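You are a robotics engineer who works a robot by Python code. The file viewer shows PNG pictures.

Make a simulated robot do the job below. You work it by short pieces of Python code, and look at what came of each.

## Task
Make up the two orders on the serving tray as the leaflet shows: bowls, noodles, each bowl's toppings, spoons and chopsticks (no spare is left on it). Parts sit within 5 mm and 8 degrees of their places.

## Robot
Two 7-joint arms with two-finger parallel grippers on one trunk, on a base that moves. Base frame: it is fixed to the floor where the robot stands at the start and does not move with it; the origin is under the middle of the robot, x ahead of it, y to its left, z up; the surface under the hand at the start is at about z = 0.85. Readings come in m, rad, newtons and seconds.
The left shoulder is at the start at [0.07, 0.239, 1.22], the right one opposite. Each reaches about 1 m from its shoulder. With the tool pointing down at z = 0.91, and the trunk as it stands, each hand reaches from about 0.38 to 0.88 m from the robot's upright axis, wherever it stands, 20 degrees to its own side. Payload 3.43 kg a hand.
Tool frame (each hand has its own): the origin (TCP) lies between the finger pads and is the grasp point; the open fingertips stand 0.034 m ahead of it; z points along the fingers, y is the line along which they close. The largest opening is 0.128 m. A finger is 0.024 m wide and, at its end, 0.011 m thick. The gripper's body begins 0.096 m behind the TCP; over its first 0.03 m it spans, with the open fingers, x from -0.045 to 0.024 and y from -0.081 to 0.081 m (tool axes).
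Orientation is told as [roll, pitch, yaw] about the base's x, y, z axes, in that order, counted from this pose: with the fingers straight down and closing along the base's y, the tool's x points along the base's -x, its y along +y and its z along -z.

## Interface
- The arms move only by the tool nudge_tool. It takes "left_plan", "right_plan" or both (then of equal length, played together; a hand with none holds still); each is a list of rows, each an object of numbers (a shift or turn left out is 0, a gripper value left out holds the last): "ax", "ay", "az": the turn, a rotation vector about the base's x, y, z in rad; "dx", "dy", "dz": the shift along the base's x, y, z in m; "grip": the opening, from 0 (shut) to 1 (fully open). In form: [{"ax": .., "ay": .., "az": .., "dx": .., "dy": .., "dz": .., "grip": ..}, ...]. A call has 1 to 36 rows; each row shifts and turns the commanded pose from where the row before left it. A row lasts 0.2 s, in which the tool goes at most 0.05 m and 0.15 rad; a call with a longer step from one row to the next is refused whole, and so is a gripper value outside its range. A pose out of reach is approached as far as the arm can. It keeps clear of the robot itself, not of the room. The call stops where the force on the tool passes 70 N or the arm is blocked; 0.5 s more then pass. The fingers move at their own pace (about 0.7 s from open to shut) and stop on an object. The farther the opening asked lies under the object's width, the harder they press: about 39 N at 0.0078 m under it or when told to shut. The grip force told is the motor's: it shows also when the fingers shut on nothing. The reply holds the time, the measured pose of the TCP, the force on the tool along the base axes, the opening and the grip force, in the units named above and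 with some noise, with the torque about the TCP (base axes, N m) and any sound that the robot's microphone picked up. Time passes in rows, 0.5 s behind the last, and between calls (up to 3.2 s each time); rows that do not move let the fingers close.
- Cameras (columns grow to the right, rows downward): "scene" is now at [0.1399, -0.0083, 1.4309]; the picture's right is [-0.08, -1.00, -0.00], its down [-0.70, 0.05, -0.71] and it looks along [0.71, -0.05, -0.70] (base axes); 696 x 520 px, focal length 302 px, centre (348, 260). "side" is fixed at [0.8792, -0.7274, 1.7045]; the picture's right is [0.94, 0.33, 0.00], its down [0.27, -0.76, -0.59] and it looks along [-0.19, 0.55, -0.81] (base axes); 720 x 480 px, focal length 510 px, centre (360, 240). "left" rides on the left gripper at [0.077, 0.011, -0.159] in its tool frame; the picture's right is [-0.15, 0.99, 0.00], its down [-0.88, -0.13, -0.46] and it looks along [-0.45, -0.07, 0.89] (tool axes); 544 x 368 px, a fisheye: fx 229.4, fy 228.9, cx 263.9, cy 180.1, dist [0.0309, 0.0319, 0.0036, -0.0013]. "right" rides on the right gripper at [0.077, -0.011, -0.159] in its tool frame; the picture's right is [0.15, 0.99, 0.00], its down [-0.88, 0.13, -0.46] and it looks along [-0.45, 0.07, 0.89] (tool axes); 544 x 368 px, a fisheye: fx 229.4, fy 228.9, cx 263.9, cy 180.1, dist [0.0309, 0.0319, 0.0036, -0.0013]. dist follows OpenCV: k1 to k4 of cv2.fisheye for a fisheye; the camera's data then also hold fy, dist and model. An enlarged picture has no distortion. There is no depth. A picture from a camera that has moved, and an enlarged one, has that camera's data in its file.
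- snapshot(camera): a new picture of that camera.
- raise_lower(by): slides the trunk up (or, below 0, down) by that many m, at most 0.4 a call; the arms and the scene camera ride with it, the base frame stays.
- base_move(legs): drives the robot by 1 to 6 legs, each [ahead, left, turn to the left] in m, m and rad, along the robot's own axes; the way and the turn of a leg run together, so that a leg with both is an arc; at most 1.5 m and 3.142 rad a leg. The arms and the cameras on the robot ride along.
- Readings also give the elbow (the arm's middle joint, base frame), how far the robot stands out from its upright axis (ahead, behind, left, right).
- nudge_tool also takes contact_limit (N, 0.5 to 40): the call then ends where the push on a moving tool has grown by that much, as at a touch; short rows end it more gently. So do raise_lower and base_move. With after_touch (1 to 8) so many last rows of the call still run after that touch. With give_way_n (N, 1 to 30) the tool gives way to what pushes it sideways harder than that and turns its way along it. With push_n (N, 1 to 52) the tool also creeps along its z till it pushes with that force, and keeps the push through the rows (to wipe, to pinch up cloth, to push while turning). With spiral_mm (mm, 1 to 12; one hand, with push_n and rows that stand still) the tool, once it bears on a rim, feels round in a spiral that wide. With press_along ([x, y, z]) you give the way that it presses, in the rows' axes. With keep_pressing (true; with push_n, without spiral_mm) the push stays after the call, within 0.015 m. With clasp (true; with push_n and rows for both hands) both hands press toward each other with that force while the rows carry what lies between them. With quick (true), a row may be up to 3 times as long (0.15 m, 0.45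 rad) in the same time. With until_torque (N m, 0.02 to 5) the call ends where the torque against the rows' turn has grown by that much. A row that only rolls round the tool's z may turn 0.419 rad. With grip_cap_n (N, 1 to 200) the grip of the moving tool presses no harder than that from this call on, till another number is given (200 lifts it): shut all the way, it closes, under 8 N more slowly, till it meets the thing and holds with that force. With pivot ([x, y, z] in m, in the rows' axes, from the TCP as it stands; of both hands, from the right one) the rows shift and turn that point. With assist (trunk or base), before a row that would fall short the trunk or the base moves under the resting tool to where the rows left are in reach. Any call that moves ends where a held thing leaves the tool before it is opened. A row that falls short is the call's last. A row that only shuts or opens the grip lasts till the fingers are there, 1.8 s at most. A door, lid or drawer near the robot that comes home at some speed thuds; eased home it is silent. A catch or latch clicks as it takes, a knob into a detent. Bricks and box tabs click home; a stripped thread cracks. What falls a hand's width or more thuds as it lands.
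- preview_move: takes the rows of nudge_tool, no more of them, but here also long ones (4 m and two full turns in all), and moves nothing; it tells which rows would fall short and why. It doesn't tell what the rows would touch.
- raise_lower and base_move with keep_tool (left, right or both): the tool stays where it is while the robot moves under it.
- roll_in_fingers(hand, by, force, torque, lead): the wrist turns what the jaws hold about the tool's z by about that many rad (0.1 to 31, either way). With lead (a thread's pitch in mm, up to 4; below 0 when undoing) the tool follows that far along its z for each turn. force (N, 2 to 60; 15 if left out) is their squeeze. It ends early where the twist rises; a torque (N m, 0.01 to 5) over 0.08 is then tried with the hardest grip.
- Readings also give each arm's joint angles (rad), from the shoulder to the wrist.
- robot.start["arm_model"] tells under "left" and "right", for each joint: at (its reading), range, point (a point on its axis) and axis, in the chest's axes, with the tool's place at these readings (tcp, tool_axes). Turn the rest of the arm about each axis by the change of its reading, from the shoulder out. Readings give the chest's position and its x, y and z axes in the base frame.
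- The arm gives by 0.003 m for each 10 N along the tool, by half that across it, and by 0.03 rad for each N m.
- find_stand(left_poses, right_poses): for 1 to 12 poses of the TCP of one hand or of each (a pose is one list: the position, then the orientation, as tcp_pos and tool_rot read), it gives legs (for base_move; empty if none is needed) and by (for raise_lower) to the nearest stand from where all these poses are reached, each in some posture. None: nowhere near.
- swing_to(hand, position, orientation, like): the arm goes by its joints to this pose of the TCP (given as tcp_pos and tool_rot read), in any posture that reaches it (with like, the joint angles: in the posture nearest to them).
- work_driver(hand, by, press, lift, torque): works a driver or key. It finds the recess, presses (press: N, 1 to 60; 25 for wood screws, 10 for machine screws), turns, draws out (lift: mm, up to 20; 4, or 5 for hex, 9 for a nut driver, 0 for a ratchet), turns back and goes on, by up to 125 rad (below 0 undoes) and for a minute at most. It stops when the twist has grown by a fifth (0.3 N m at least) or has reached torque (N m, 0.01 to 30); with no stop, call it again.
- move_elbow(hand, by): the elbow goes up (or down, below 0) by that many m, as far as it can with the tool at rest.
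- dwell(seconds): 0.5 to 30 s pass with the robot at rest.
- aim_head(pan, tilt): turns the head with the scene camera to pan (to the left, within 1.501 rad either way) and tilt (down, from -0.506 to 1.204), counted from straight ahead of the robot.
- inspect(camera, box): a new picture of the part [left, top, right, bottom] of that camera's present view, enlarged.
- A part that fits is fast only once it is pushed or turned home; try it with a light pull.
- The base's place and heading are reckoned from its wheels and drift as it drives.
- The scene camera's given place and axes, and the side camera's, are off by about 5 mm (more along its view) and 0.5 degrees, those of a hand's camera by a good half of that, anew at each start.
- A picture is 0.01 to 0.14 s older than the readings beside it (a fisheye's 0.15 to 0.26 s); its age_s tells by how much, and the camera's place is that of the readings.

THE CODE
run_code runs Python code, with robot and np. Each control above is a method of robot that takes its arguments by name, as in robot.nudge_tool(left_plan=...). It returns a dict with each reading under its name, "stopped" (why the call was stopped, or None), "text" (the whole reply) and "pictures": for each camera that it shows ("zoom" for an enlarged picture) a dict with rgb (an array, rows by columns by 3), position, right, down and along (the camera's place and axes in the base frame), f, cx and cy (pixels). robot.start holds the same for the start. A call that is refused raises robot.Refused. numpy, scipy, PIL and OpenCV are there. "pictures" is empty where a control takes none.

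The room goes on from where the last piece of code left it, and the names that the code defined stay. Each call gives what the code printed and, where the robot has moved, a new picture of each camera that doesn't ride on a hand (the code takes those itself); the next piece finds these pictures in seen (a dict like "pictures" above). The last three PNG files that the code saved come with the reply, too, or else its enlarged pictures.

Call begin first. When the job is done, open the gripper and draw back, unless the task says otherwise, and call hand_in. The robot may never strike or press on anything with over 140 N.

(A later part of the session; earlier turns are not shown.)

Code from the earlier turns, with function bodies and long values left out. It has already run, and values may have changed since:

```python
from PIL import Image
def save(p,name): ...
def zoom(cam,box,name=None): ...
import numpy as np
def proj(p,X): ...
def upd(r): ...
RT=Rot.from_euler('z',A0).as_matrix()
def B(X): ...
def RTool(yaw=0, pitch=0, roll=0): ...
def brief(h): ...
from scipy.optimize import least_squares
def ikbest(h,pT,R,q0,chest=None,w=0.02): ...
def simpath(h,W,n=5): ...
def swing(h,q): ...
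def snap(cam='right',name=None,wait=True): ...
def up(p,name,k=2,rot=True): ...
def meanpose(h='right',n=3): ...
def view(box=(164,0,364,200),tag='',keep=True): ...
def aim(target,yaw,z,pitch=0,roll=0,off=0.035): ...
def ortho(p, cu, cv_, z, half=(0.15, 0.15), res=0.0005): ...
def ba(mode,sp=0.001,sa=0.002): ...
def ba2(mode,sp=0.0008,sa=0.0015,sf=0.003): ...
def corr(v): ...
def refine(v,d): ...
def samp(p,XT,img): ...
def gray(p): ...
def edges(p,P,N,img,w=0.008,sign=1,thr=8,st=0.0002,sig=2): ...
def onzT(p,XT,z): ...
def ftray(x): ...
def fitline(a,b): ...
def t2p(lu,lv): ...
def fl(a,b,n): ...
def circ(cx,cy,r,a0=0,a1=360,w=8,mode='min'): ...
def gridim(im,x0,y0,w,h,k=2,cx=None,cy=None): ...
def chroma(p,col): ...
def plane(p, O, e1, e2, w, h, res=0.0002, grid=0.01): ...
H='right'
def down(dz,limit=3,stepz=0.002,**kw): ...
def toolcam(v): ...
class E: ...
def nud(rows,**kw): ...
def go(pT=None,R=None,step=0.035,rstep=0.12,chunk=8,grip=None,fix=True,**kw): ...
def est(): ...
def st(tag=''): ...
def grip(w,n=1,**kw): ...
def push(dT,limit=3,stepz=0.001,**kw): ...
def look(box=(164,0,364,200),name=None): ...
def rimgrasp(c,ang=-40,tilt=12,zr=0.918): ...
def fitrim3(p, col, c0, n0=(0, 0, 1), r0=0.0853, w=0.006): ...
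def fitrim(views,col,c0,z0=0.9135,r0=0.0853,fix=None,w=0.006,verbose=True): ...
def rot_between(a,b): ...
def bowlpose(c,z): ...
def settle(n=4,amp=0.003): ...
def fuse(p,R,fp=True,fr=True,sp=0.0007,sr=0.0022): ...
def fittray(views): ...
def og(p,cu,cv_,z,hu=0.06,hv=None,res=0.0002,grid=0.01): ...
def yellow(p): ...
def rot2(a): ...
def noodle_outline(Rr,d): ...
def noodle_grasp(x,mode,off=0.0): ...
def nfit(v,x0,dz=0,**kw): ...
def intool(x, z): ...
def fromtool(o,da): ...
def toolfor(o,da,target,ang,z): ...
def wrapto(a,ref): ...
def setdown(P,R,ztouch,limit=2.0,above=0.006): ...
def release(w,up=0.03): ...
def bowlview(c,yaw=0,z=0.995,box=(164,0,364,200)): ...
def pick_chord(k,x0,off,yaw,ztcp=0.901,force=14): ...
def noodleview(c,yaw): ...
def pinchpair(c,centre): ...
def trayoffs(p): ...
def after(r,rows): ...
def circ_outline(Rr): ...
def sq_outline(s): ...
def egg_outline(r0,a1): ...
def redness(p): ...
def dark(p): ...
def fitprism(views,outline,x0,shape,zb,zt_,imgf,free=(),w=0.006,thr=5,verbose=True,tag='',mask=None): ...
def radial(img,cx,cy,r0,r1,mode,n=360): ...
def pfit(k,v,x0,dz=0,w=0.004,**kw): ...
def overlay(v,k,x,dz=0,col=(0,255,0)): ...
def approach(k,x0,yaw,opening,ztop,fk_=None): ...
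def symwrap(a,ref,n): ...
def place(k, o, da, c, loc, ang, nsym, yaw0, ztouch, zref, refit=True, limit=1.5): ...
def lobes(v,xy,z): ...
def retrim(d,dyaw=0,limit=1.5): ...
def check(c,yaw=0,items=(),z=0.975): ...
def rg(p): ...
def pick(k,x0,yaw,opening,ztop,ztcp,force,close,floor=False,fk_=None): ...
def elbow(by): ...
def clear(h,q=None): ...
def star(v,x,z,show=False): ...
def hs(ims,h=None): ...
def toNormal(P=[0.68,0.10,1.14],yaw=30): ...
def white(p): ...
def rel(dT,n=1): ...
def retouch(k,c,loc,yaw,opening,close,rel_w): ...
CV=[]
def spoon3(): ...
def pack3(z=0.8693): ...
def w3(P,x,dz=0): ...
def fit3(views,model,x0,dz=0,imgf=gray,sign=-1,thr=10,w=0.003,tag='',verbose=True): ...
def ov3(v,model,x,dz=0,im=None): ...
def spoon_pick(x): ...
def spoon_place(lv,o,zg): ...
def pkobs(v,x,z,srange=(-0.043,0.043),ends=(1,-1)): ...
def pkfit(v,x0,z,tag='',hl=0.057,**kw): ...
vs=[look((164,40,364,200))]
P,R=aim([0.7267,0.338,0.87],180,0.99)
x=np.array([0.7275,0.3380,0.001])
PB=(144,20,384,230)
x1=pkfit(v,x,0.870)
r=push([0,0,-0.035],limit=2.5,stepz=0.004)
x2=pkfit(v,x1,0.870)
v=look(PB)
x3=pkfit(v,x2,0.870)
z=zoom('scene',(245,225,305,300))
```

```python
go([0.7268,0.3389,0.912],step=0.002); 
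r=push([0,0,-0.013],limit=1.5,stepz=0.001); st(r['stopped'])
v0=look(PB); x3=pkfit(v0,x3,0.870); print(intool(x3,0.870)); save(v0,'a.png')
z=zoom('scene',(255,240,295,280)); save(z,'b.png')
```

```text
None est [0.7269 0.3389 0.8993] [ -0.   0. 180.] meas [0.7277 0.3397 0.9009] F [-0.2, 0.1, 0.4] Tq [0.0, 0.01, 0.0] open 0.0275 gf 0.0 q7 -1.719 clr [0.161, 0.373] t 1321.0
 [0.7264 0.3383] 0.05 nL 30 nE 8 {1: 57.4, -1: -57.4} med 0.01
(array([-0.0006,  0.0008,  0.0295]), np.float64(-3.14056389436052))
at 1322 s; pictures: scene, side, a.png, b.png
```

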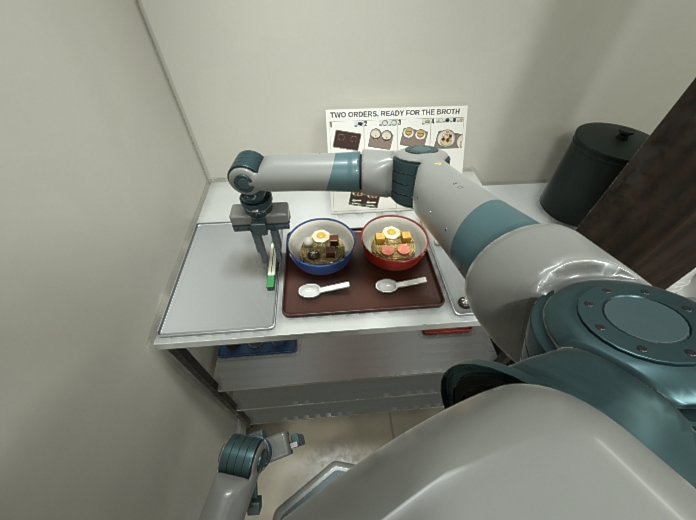

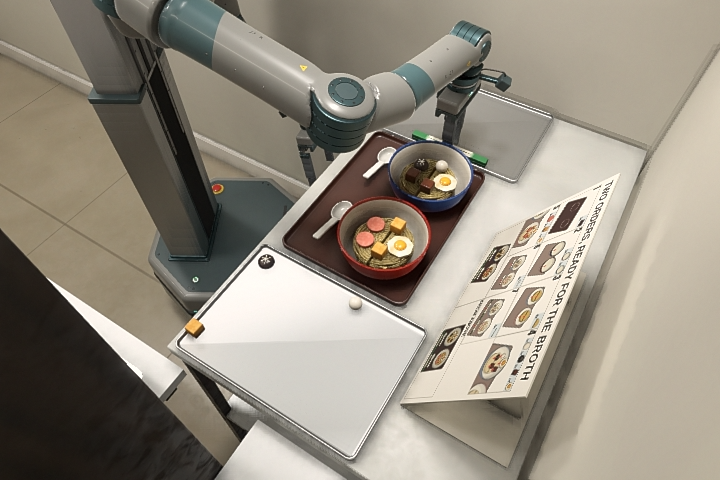

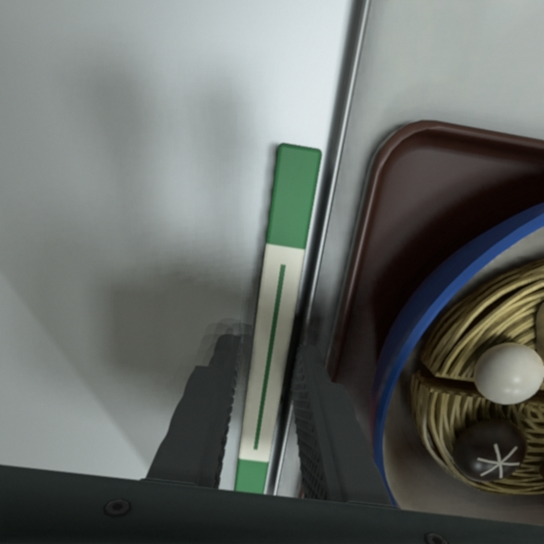

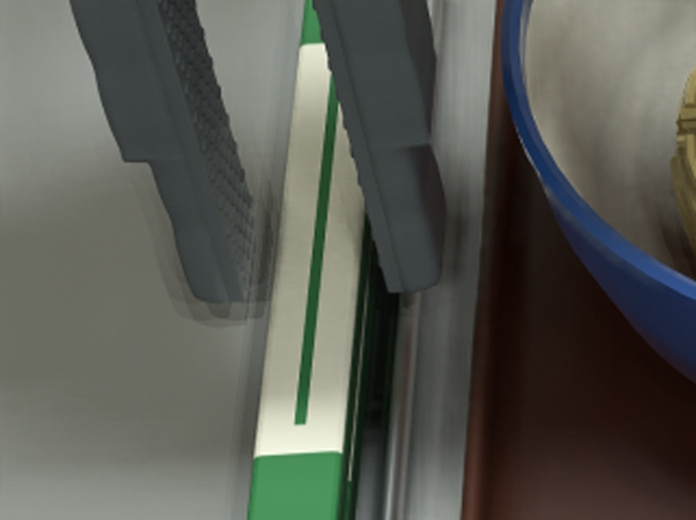

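```python
r=push([0,0,-0.005],limit=1.2,stepz=0.0004); st(r['stopped']); zr=est()[0][2]
go([*est()[0][:2],max(zr+0.0015,0.8975)],step=0.001,fix=False); st()
grip(0,n=2,grip_cap_n=12); st(); zg=est()[0][2]
v1=look(PB); x4=pkfit(v1,x3,0.870); o,da=intool(x4,0.870); print(o,np.degrees(da))
r=push([0,0,0.012],limit=2.5,stepz=0.002); st(r['stopped'])
v2=look(PB); xp,zp=fromtool(o,da); x5=pkfit(v2,xp,zp); print(intool(x5,zp)); save(v2,'a.png')
z=zoom('scene',(245,225,305,300)); save(z,'b.png')
```

```text
stopped in row 10 (right hand): the force on the tool changed by as much as was asked; the commanded pose now lies on the row's line, as far along as the tool got est [0.7271 0.339  0.8967] [ -0.    0.1 180. ] meas [0.7273 0.3388 0.8967] F [-0.4, 0.0, 1.6] Tq [-0.02, 0.02, 0.0] open 0.0276 gf 0.3 q7 -1.721 clr [0.161, 0.373] t 1323.9
 est [0.727  0.3386 0.8981] [ -0.    0.1 180. ] meas [0.7269 0.3374 0.8979] F [1.1, 0.5, -0.3] Tq [0.01, -0.01, 0.02] open 0.0276 gf 0.1 q7 -1.719 clr [0.163, 0.372] t 1324.7
 est [0.7273 0.3384 0.8982] [ -0.   0. 180.] meas [0.7281 0.3378 0.8986] F [0.9, 0.0, 1.2] Tq [0.0, -0.03, 0.02] open 0.0178 gf 11.5 q7 -1.724 clr [0.163, 0.372] t 1326.0
 [0.7259 0.3382] -0.1 nL 30 nE 8 {1: 57.5, -1: -57.5} med 0.01
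[-0.0014  0.0003  0.0282] -180.07801817635897
None est [0.7273 0.3386 0.9101] [ -0.   0. 180.] meas [0.7274 0.3389 0.9096] F [-0.3, 0.0, -0.3] Tq [0.02, 0.04, 0.01] open 0.0177 gf 11.1 q7 -1.719 clr [0.161, 0.372] t 1328.1
 [0.7258 0.3385] -0.1 nL 30 nE 8 {1: 57.5, -1: -57.5} med 0.01
(array([-0.0014,  0.0003,  0.0282]), np.float64(-3.142971525558713))
at 1329 s; pictures: scene, side, a.png, b.png
```

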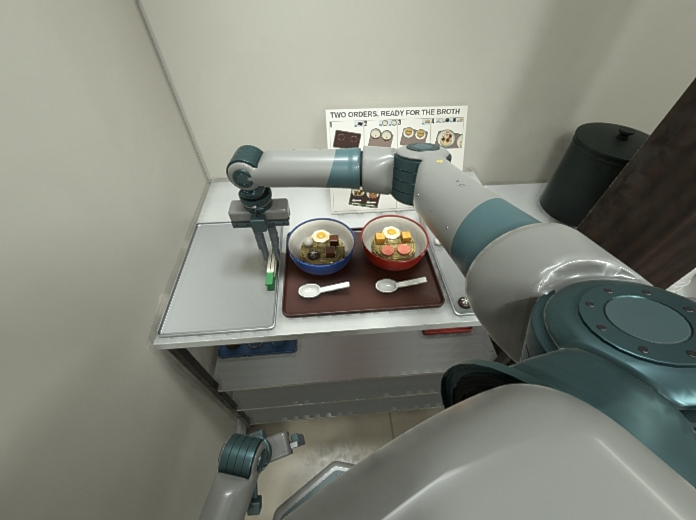

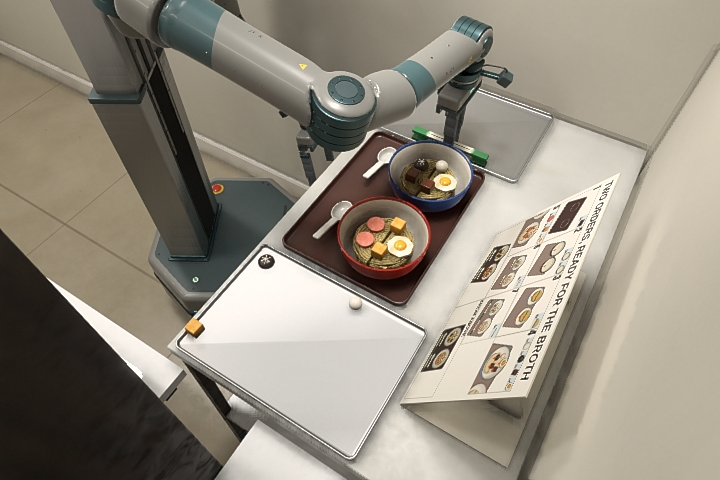

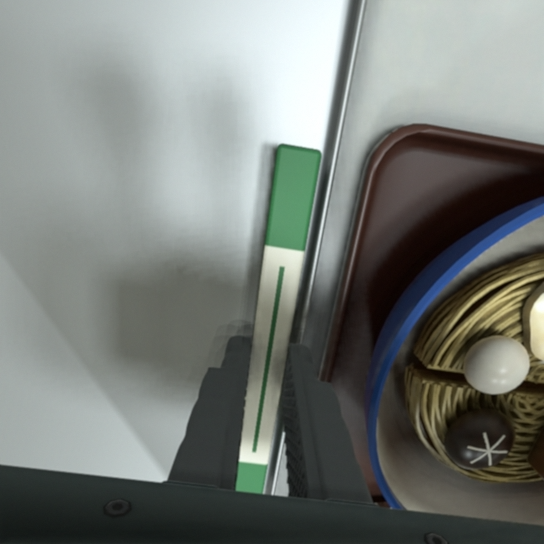

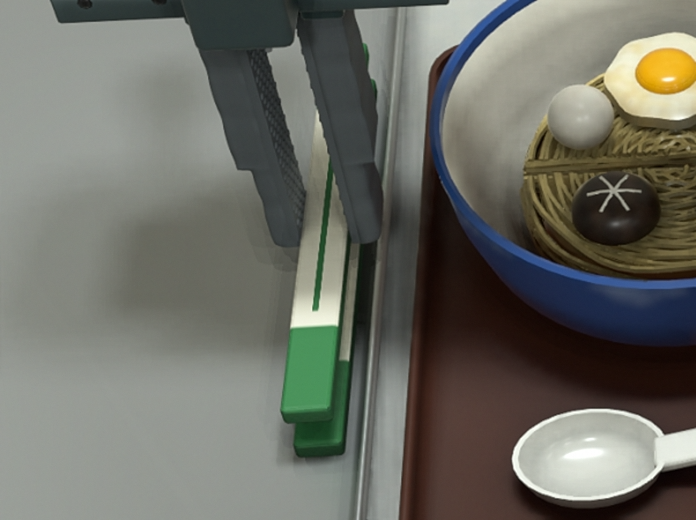

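```python
P0=est()[0]; go([P0[0],P0[1],0.99],step=0.02,fix=False)
tgt=np.array([0.5738+0.004,0.0122]); P,R=toolfor(o,da,tgt,-np.pi/2,0.99); print(P)
go([0.60,0.22,0.99],R,step=0.025,rstep=0.1,chunk=4,fix=False); go(P,R,step=0.025,chunk=4,fix=False); brief(H)
go([*P[:2],0.965],R,step=0.012); settle(4); go([*P[:2],0.96],R,step=0.003)
r=push([0,0,-0.052],limit=2,stepz=0.003); assert not r['stopped'],r['stopped']
st(); v=look((124,0,404,230)); print(trayoffs(v)); xp,zp=fromtool(o,da); x5=pkfit(v,xp,zp); print(zp,intool(x5,zp))
save(v,'a.png'); Image.fromarray(og(v,0.58,-0.04,0.868,0.045,0.07,res=0.00015)).save('b.png')
```

```text
[0.5781 0.0108 0.99  ]
right T [0.5765 0.0143 0.9865] rpy [-0.1  0.2 90. ] F [-0.2, 0.0, -0.7] open 0.0177 gf 11.0 elb [ 0.52 -0.32  1.24] clr (np.float64(0.521), np.float64(0.046)) q [ 1.09  1.42 -1.23  2.39  1.42 -1.53 -0.07] t 1338.5
 est [0.5781 0.0108 0.9087] [ 0.   0.  90.1] meas [0.5781 0.0108 0.9096] F [0.2, -0.3, 0.6] Tq [0.02, 0.02, 0.03] open 0.0177 gf 11.2 q7 -0.075 clr [0.525, 0.05] t 1347.4
{'front': -0.4, 'right': -0.1}
 [0.5776 0.0122] -90.03 nL 19 nE 8 {1: 57.5, -1: -57.5} med 0.05
0.880692079410459 (array([-0.0014,  0.0003,  0.0282]), np.float64(-3.142253063432924))
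at 1348 s; pictures: scene, side, a.png, b.png
```

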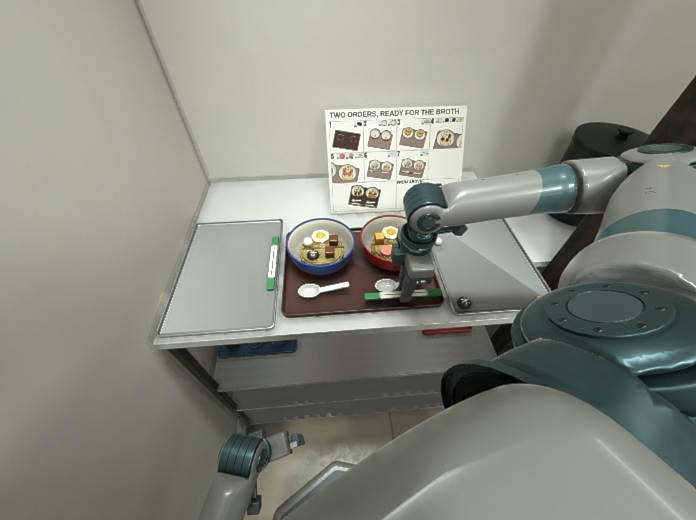

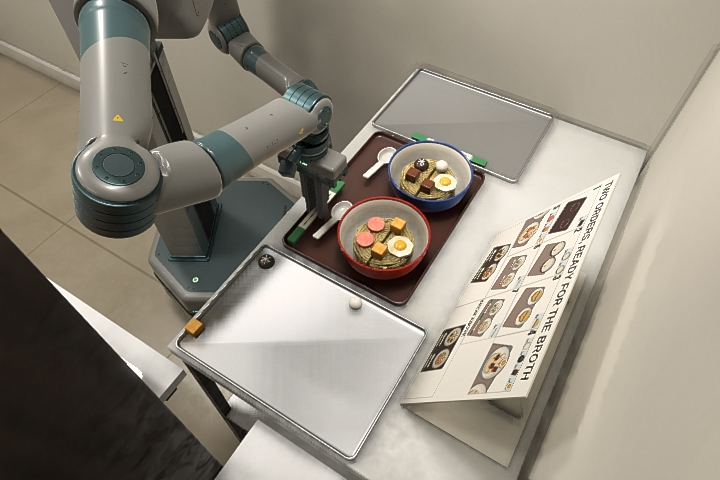

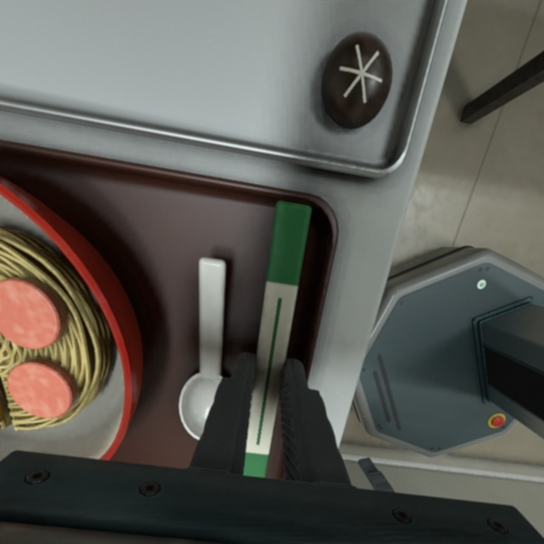

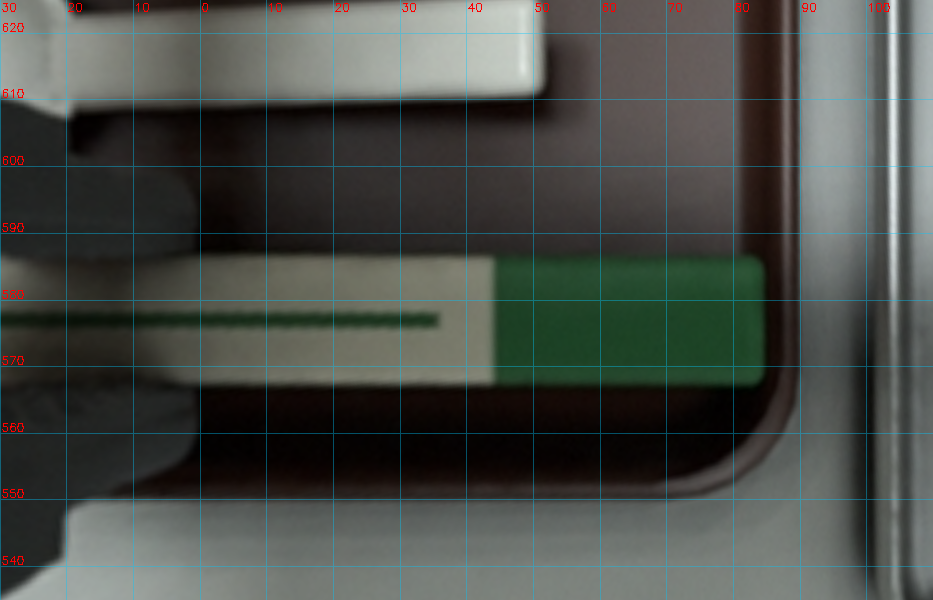

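```python
settle(4); go([*P[:2],0.905],R,step=0.002)
r=push([0,0,-0.010],limit=1.2,stepz=0.0007); st(r['stopped'])
v=look((124,0,404,230)); print(trayoffs(v)); xp,zp=fromtool(o,da); x5=pkfit(v,xp,zp); print(zp,intool(x5,zp))
if not r['stopped']:
    r=push([0,0,-0.007],limit=1.2,stepz=0.0004); st(r['stopped'])
    v=look((124,0,404,230)); print(trayoffs(v)); xp,zp=fromtool(o,da); x5=pkfit(v,xp,zp); print(zp,intool(x5,zp))
save(v,'a.png'); Image.fromarray(og(v,0.58,-0.04,0.862,0.045,0.07,res=0.00015)).save('b.png')
z=zoom('scene',(355,260,455,335)); save(z,'c.png')
```

```text
None est [0.5783 0.0111 0.8952] [ 0.   0.  90.1] meas [0.5783 0.0121 0.8953] F [-0.6, 0.1, 0.5] Tq [-0.02, 0.02, 0.02] open 0.0177 gf 11.2 q7 -0.07 clr [0.523, 0.053] t 1354.5
{'front': 0.4, 'right': -1.5}
 [0.5781 0.0127] -90.02 nL 18 nE 8 {1: 57.5, -1: -57.5} med 0.03
0.8668176850164925 (array([-0.0014,  0.0002,  0.0282]), np.float64(-3.142667971726538))
stopped in row 14 (right hand): the force on the tool changed by as much as was asked; the commanded pose now lies on the row's line, as far along as the tool got est [0.5783 0.0112 0.8897] [-0.  0. 90.] meas [0.5782 0.0109 0.8897] F [0.2, -0.3, 0.6] Tq [0.01, 0.03, -0.03] open 0.0177 gf 11.3 q7 -0.072 clr [0.524, 0.053] t 1358.4
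{'front': 0.2, 'right': -0.9}
 [0.5779 0.0127] -90.06 nL 18 nE 8 {1: 57.5, -1: -57.5} med 0.03
0.8613294567695706 (array([-0.0014,  0.0002,  0.0282]), np.float64(-3.1427184563296393))
at 1359 s; pictures: scene, side, a.png, b.png, c.png
```

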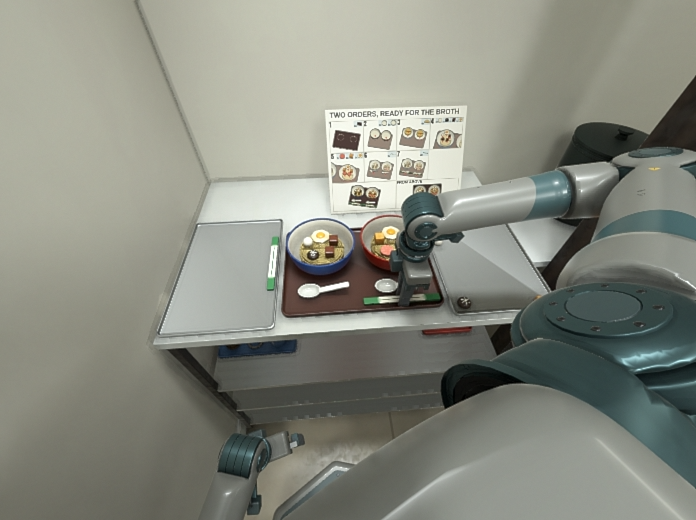

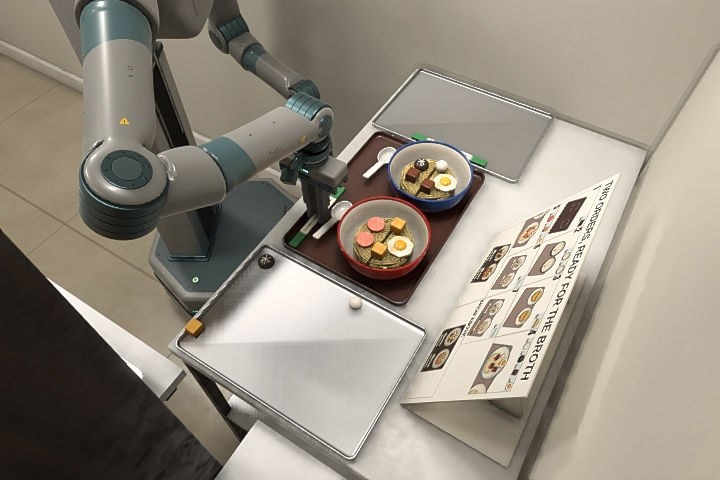

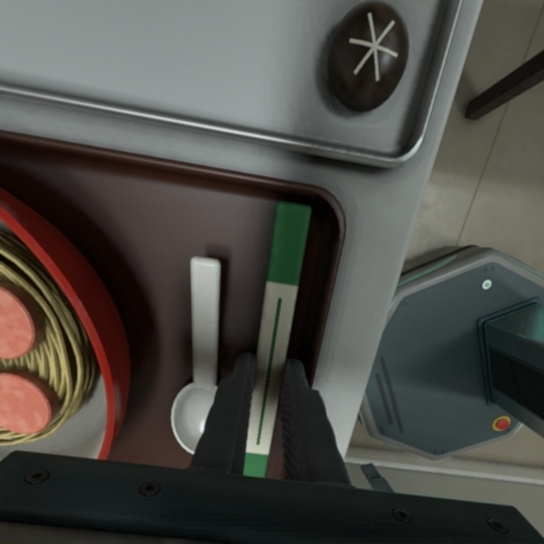

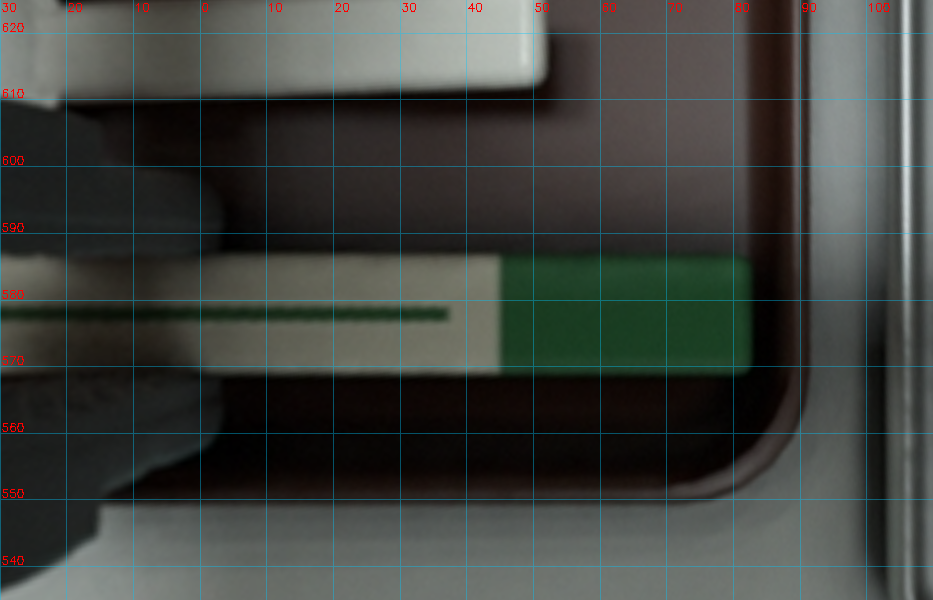

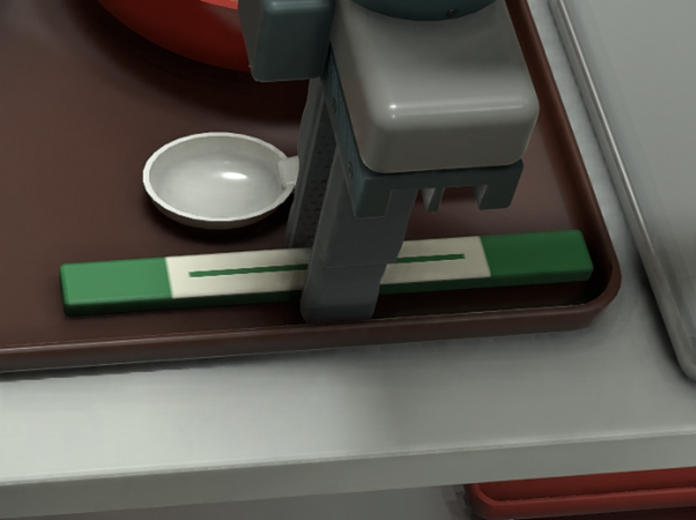

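```python
r=push([0,0,0.0015],limit=2,stepz=0.0008)
r=push([-0.002,-0.0012,0],limit=1.2,stepz=0.0004); st(r['stopped'])
r=push([0,0,-0.004],limit=1.2,stepz=0.0004); st(r['stopped'])
v=look((124,0,404,230)); print(trayoffs(v)); xp,zp=fromtool(o,da); x5=pkfit(v,xp,zp)
grip(0.0213,n=2); st('open')
r=push([0,0,0.02],limit=2,stepz=0.001); st(r['stopped'])
v=look((124,0,404,230)); print(trayoffs(v)); x6=pkfit(v,x5,0.862)
save(v,'a.png'); Image.fromarray(og(v,0.58,-0.04,0.862,0.045,0.07,res=0.00015)).save('b.png')
```

```text
None est [0.5759 0.01   0.891 ] [ 0.   0.1 90. ] meas [0.5751 0.0098 0.8911] F [0.4, -0.5, 0.3] Tq [0.0, 0.0, 0.01] open 0.0177 gf 11.2 q7 -0.063 clr [0.525, 0.052] t 1361.2
stopped in row 7 (right hand): the force on the tool changed by as much as was asked; the commanded pose now lies on the row's line, as far along as the tool got est [0.5756 0.0102 0.8891] [ 0.   0.1 90. ] meas [0.575  0.0107 0.8891] F [0.3, 0.5, -0.1] Tq [0.08, 0.01, -0.02] open 0.0177 gf 10.7 q7 -0.065 clr [0.524, 0.053] t 1363.2
{'front': 0.0, 'right': -1.3}
 [0.5753 0.012 ] -90.06 nL 20 nE 8 {1: 57.5, -1: -57.5} med 0.05
open est [0.5755 0.0106 0.8891] [-0.   0.1 90. ] meas [0.5756 0.011  0.889 ] F [0.4, 0.1, 0.4] Tq [-0.04, 0.03, 0.03] open 0.021 gf 0.0 q7 -0.065 clr [0.525, 0.053] t 1364.2
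stopped in row 2 (right hand): the force on the tool changed by as much as was asked; the commanded pose now lies on the row's line, as far along as the tool got est [0.5756 0.0107 0.8892] [-0.   0.1 90. ] meas [0.5757 0.0107 0.8892] F [-0.9, 0.4, 0.0] Tq [-0.02, 0.03, -0.01] open 0.0213 gf 0.1 q7 -0.066 clr [0.525, 0.053] t 1365.2
{'front': 0.0, 'right': -0.7}
 [0.5747 0.0121] -90.12 nL 21 nE 8 {1: 57.2, -1: -57.2} med 0.03
at 1366 s; pictures: scene, side, a.png, b.png
```

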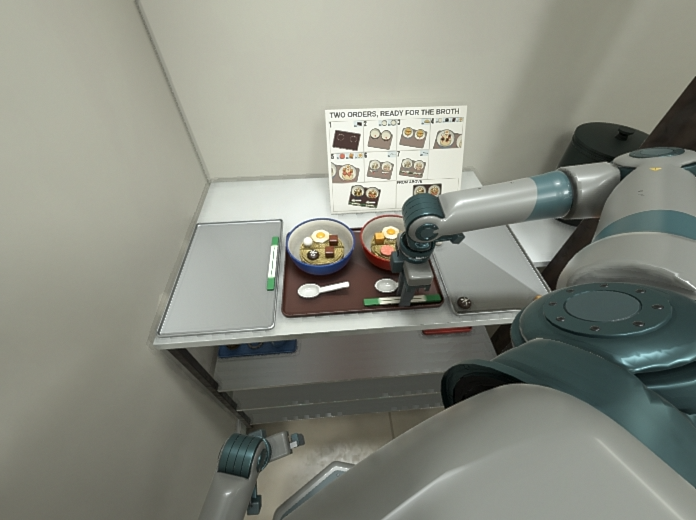

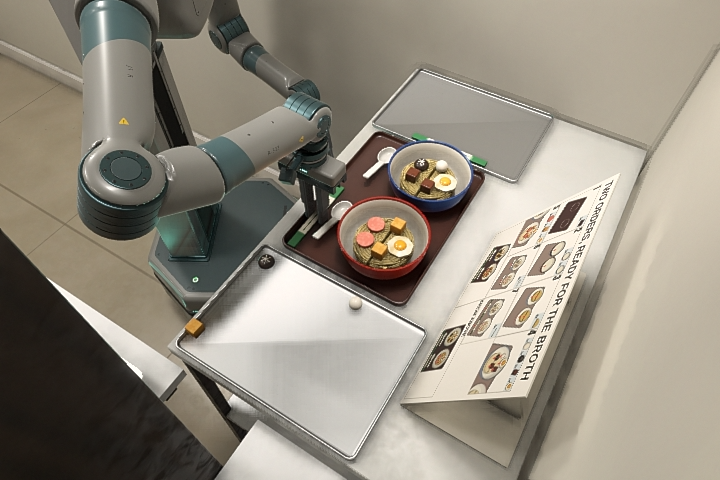

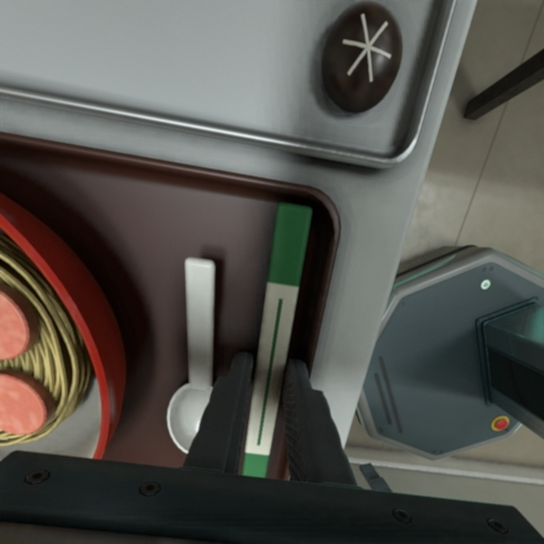

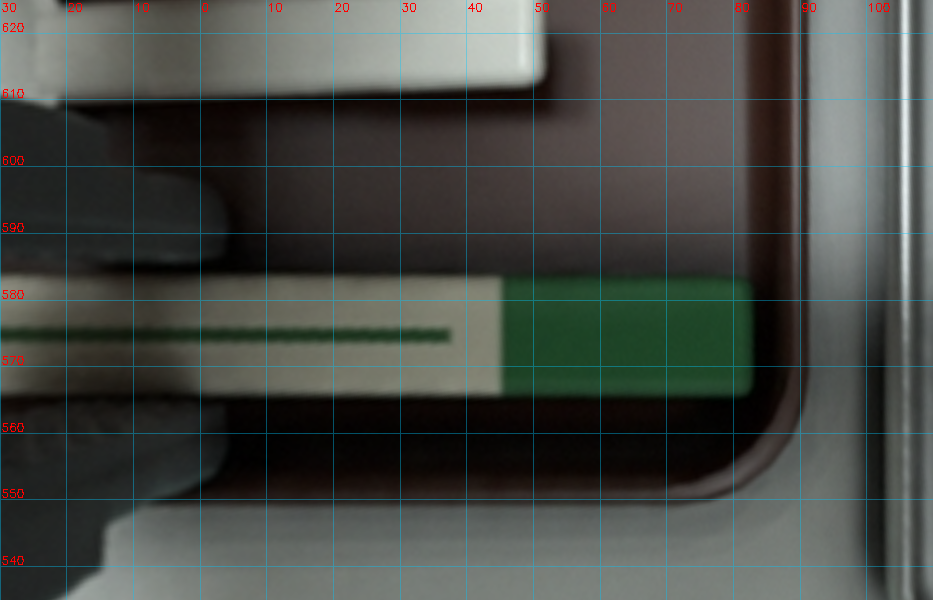

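```python
upd(robot.dwell(seconds=1.0)); st('dwell')
rel([0.0006,0,0.0],n=1); upd(robot.dwell(seconds=0.7)); st('back')
r=push([0,0,0.02],limit=2.5,stepz=0.001); st(r['stopped'])
v=look((124,0,404,230)); print(trayoffs(v)); x6=pkfit(v,x5,0.862)
save(v,'a.png')
```

```text
dwell est [0.5754 0.0107 0.8892] [-0.   0.1 90. ] meas [0.5755 0.0107 0.889 ] F [1.8, -0.8, -0.5] Tq [-0.02, -0.03, 0.01] open 0.0212 gf 0.0 q7 -0.065 clr [0.525, 0.053] t 1366.7
back est [0.576  0.0107 0.8892] [-0.   0.1 90. ] meas [0.576  0.01   0.8894] F [0.1, -0.1, -0.3] Tq [0.01, 0.0, -0.01] open 0.0213 gf 0.1 q7 -0.066 clr [0.525, 0.052] t 1367.7
None est [0.5765 0.0106 0.9096] [-0.   0.1 90. ] meas [0.5777 0.0102 0.9105] F [0.1, 0.6, 0.4] Tq [0.0, 0.01, 0.01] open 0.0213 gf 0.0 q7 -0.075 clr [0.525, 0.05] t 1372.2
{'front': -0.6, 'right': -0.7}
 [0.5748 0.0118] -90.13 nL 21 nE 8 {1: 56.9, -1: -56.9} med 0.02
at 1373 s; pictures: scene, side, a.png
```

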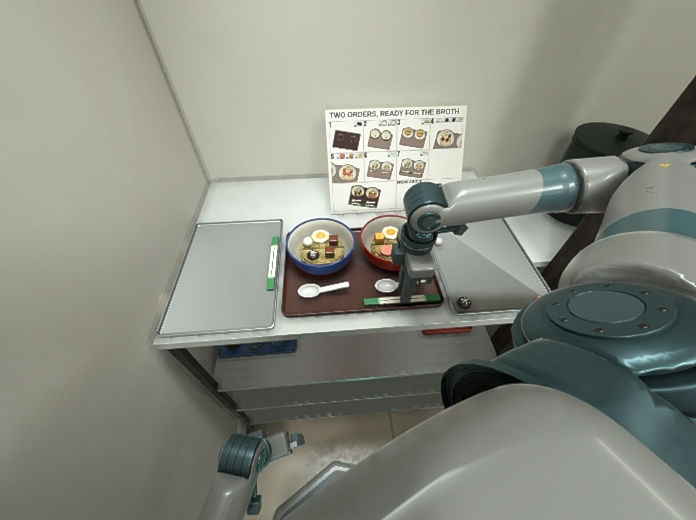

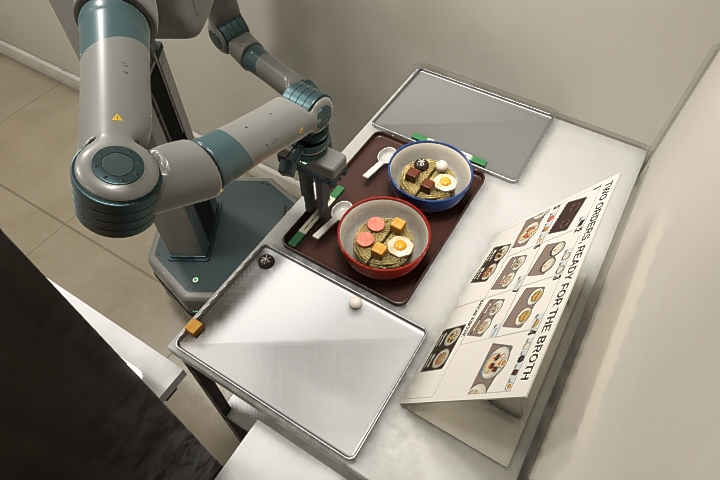

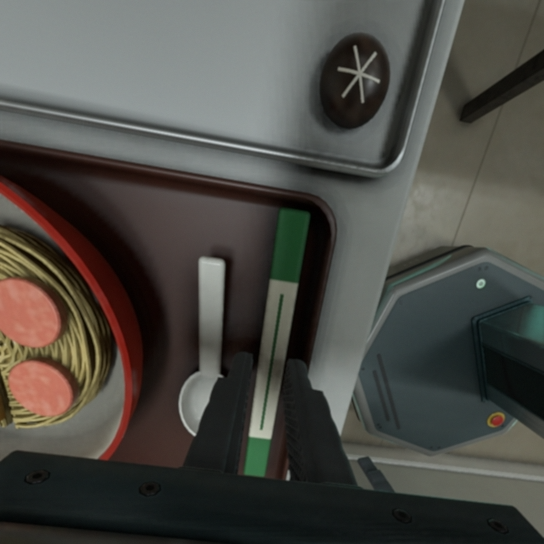

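```python
xR=x6.copy()
go([*est()[0][:2],0.99],step=0.02,fix=False)
go([0.62,0.22,0.99],RTool(120),step=0.03,chunk=4,fix=False); go([0.727,0.3395,0.99],RTool(180),step=0.03,chunk=4)
go([0.727,0.3395,0.955],step=0.015); v=look(PB); xl=pkfit(v,[0.727,0.338,0],0.862)
r=push([0,0,-0.035],limit=2.5,stepz=0.004); assert not r['stopped']
v=look(PB); xl=pkfit(v,xl,0.862); st()
hs([v['rgb'],og(v,0.7267,0.338,0.862,0.11,0.04,res=0.00025)]).save('a.png')
z=zoom('scene',(245,225,305,300)); save(z,'b.png')
```

```text
[0.7268 0.3385] 0.07 nL 30 nE 8 {1: 57.2, -1: -57.2} med 0.02
 [0.7261 0.3383] 0.09 nL 30 nE 8 {1: 57.2, -1: -57.2} med 0.01
 est [0.727  0.3404 0.9199] [ -0.2   0.2 180. ] meas [0.7267 0.341  0.9199] F [0.5, 0.6, 0.7] Tq [-0.01, -0.04, -0.03] open 0.0213 gf 0.0 q7 -1.719 clr [0.161, 0.371] t 1385.2
at 1385 s; pictures: scene, side, a.png, b.png
```

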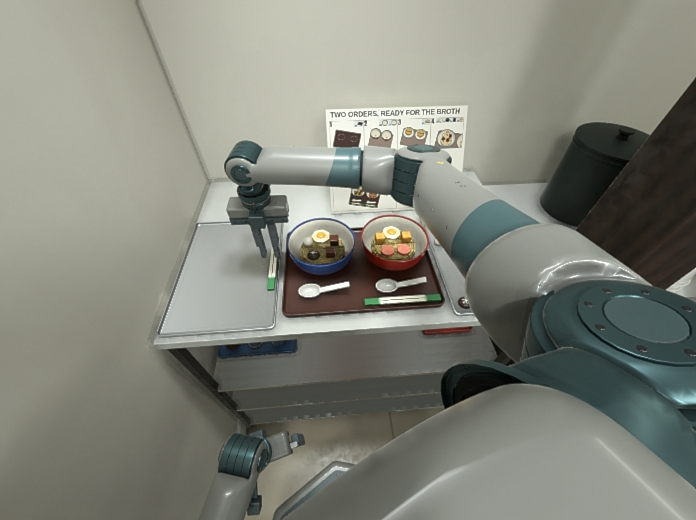

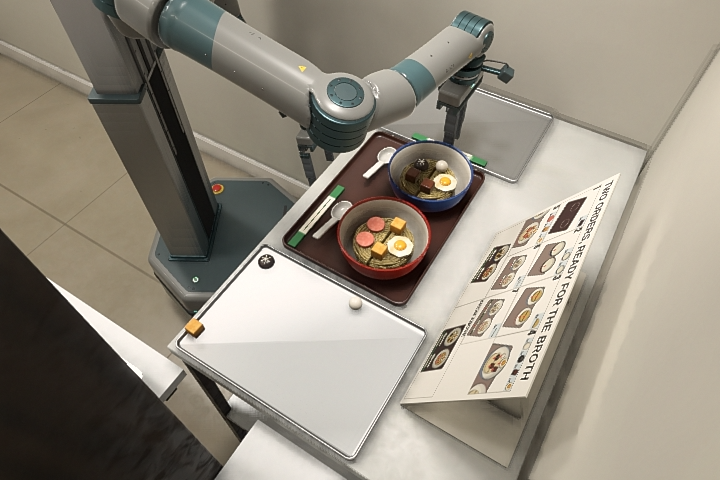

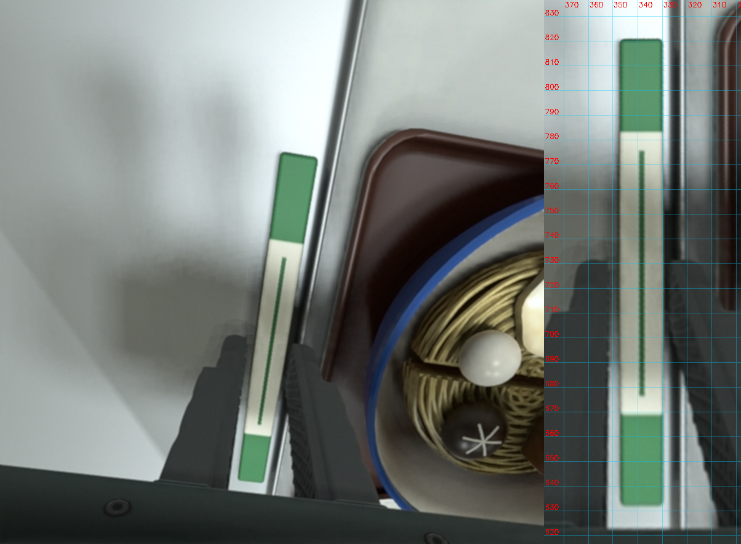

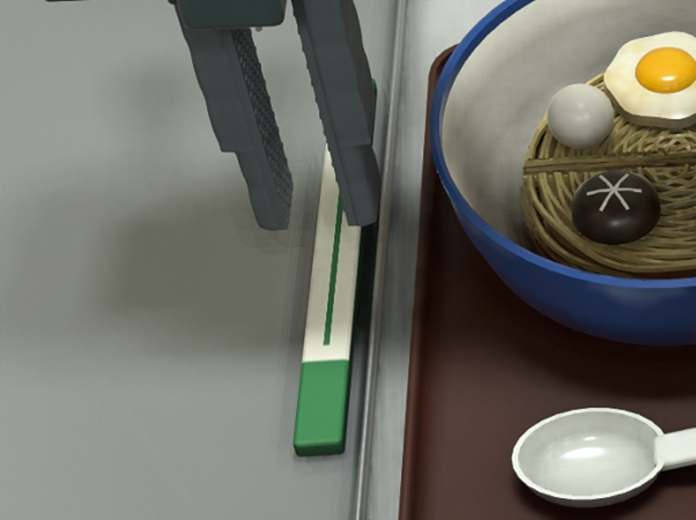

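```python
grip(0.0,n=1,grip_cap_n=8); go([0.7263,0.3392,0.905],RTool(180),step=0.004)
r=push([0,0,-0.013],limit=1.5,stepz=0.0006); st(r['stopped']); assert r['stopped']
d=B([0,0.002,0]); r=nud([dict(dx=d[0],dy=d[1],dz=0)]*4,push_n=2.5); st(r['stopped']); print(r['text'][:900])
v=look(PB); xl2=pkfit(v,xl+[0,0.007,0],0.862,srange=(0.02,0.044))
hs([v['rgb'],og(v,0.7267,0.338,0.862,0.11,0.04,res=0.00025)]).save('a.png')
z=zoom('scene',(245,225,305,300)); save(z,'b.png')
```

```text
stopped in row 16 (right hand): the force on the tool changed by as much as was asked; the commanded pose now lies on the row's line, as far along as the tool got est [0.7265 0.339  0.8973] [  0.   0. 180.] meas [0.727  0.3387 0.8973] F [-0.4, -0.1, 1.1] Tq [0.01, -0.02, 0.03] open 0.0009 gf 0.0 q7 -1.731 clr [0.161, 0.374] t 1391.4
None est [0.7268 0.3468 0.8974] [  0.   0. 180.] meas [0.7274 0.3461 0.8976] F [0.1, -0.5, 2.6] Tq [-0.01, 0.0, -0.03] open 0.0008 gf 0.1 q7 -1.733 clr [0.153, 0.38] t 1392.7
time: 1392.7
left_tcp_pos: [0.3948, 0.2797, 0.5808]
left_tool_rot: [-0.104, -0.171, 0.045]
left_ft_force: [0.4, 1.1, -0.7]
left_ft_torque: [0.0, 0.02, 0.02]
left_opening: 0.1279
left_gripper_force: 0.1
left_joint angles: [-0.056, 0.176, -0.789, 1.712, 0.089, -1.344, 0.501]
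left_elbow: [0.0478, 0.4508, 0.8555]
right_tcp_pos: [0.7835, 0.1873, 0.8976]
right_tool_rot: [0.003, -0.001, 2.931]
right_ft_force: [0.1, -0.5, 2.6]
right_ft_torque: [-0.01, 0.0, -0.03]
right_opening: 0.0008
right_gripper_force: 0.1
right_joint angles: [1.225, 0.534, -1.381, 1.424, 1.276, -1.539, -1.733]
right_elbow: [0.6302, -0.1109, 1.1552]
right joints allow a turn about the tool's z of: [5.061, -1.222]
trunk travel left (down, up): [-0.761, 0.179]
robot x, y, heading: [0.0845, 0.1512, 0.326]
stands out: [0.774, 0.299, 0.366, 0.511]
chest position: [0.0813, 0.1538, 1.2798]
chest axes: [[0.9459, 0.3245, -0.0028], [-0
 [0.7272 0.3457] -0.07 nL 29 nE 4 {1: 57.0} med 0.01
at 1393 s; pictures: scene, side, a.png, b.png
```

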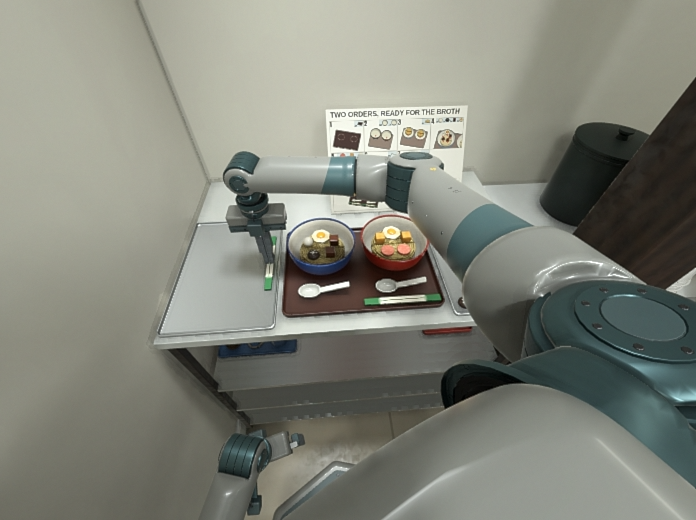

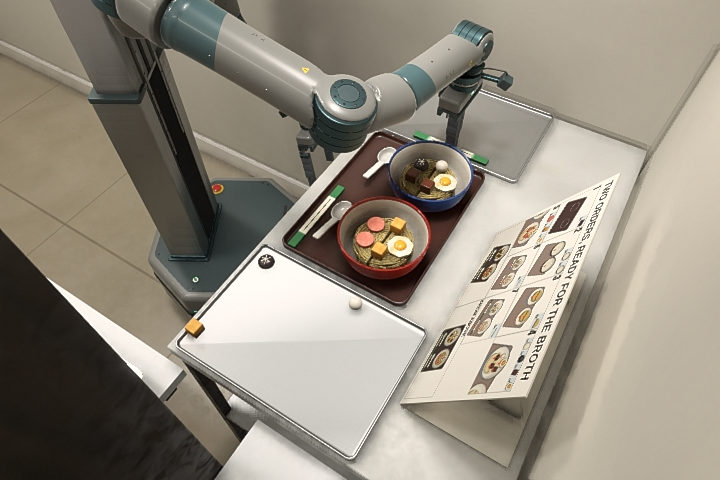

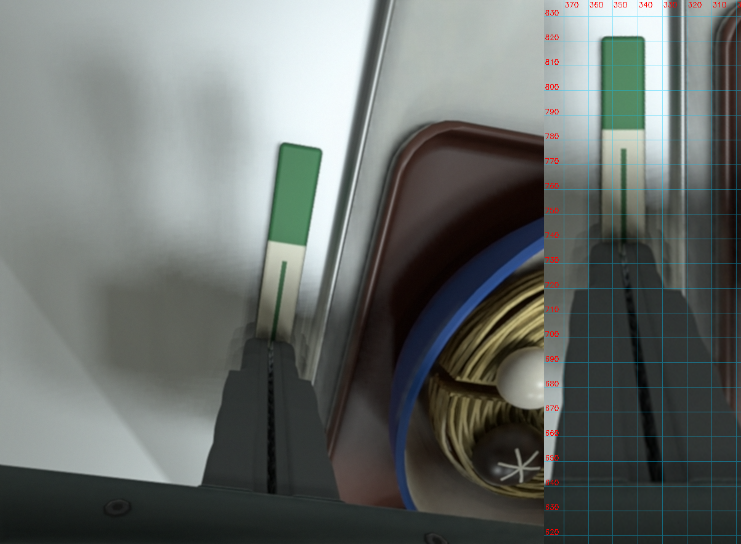

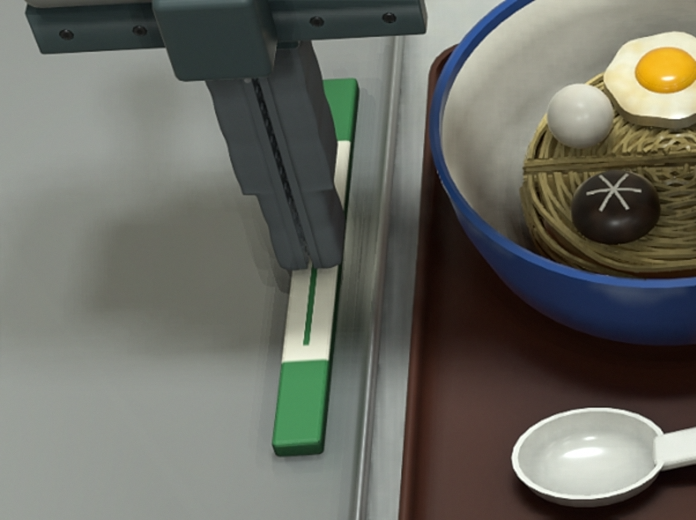

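```python
r=nud([dict(dx=d[0],dy=d[1],dz=0)]*8,push_n=2.5); st(r['stopped'])
nud([dict(dz=0.002)]*3+[dict(dz=0.005)]*3); grip(0.028,n=2); settle(4)
v=look(PB); xl2=pkfit(v,xl2+[0,0.0158,0],0.863); 
go([*xl2[:2],0.905],RTool(180+np.degrees(xl2[2])),step=0.003)
v=look(PB); xl2=pkfit(v,xl2,0.863); print(intool(xl2,0.863))
go([*xl2[:2],0.902],step=0.002)
r=push([0,0,-0.0105],limit=1.5,stepz=0.0007); st(r['stopped'])
v0=look(PB); xl3=pkfit(v0,xl2,0.863); print(intool(xl3,0.863)); save(v0,'a.png')
z=zoom('scene',(235,225,295,300)); save(z,'b.png')
```

```text
None est [0.7266 0.3633 0.8972] [  0.  -0. 180.] meas [0.726  0.3639 0.8961] F [-0.4, 0.4, 3.1] Tq [0.0, 0.01, 0.01] open 0.0008 gf 0.2 q7 -1.737 clr [0.137, 0.392] t 1395.2
 [0.7272 0.363 ] 0.03 nL 30 nE 8 {1: 57.0, -1: -57.0} med 0.02
 [0.7285 0.3616] 0.09 nL 30 nE 8 {1: 56.9, -1: -56.9} med 0.02
(array([0.0016, 0.0016, 0.0419]), np.float64(3.1426917581026395))
None est [0.7283 0.3616 0.8916] [   0.   -0. -180.] meas [0.7282 0.361  0.8916] F [-0.4, -0.5, 0.1] Tq [0.0, 0.0, -0.04] open 0.0278 gf 0.1 q7 -1.744 clr [0.139, 0.39] t 1406.5
 [0.7285 0.3625] 0.06 nL 30 nE 8 {1: 57.1, -1: -57.1} med 0.01
(array([ 0.0004, -0.0008,  0.0286]), np.float64(3.1425696795644065))
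at 1407 s; pictures: scene, side, a.png, b.png
```

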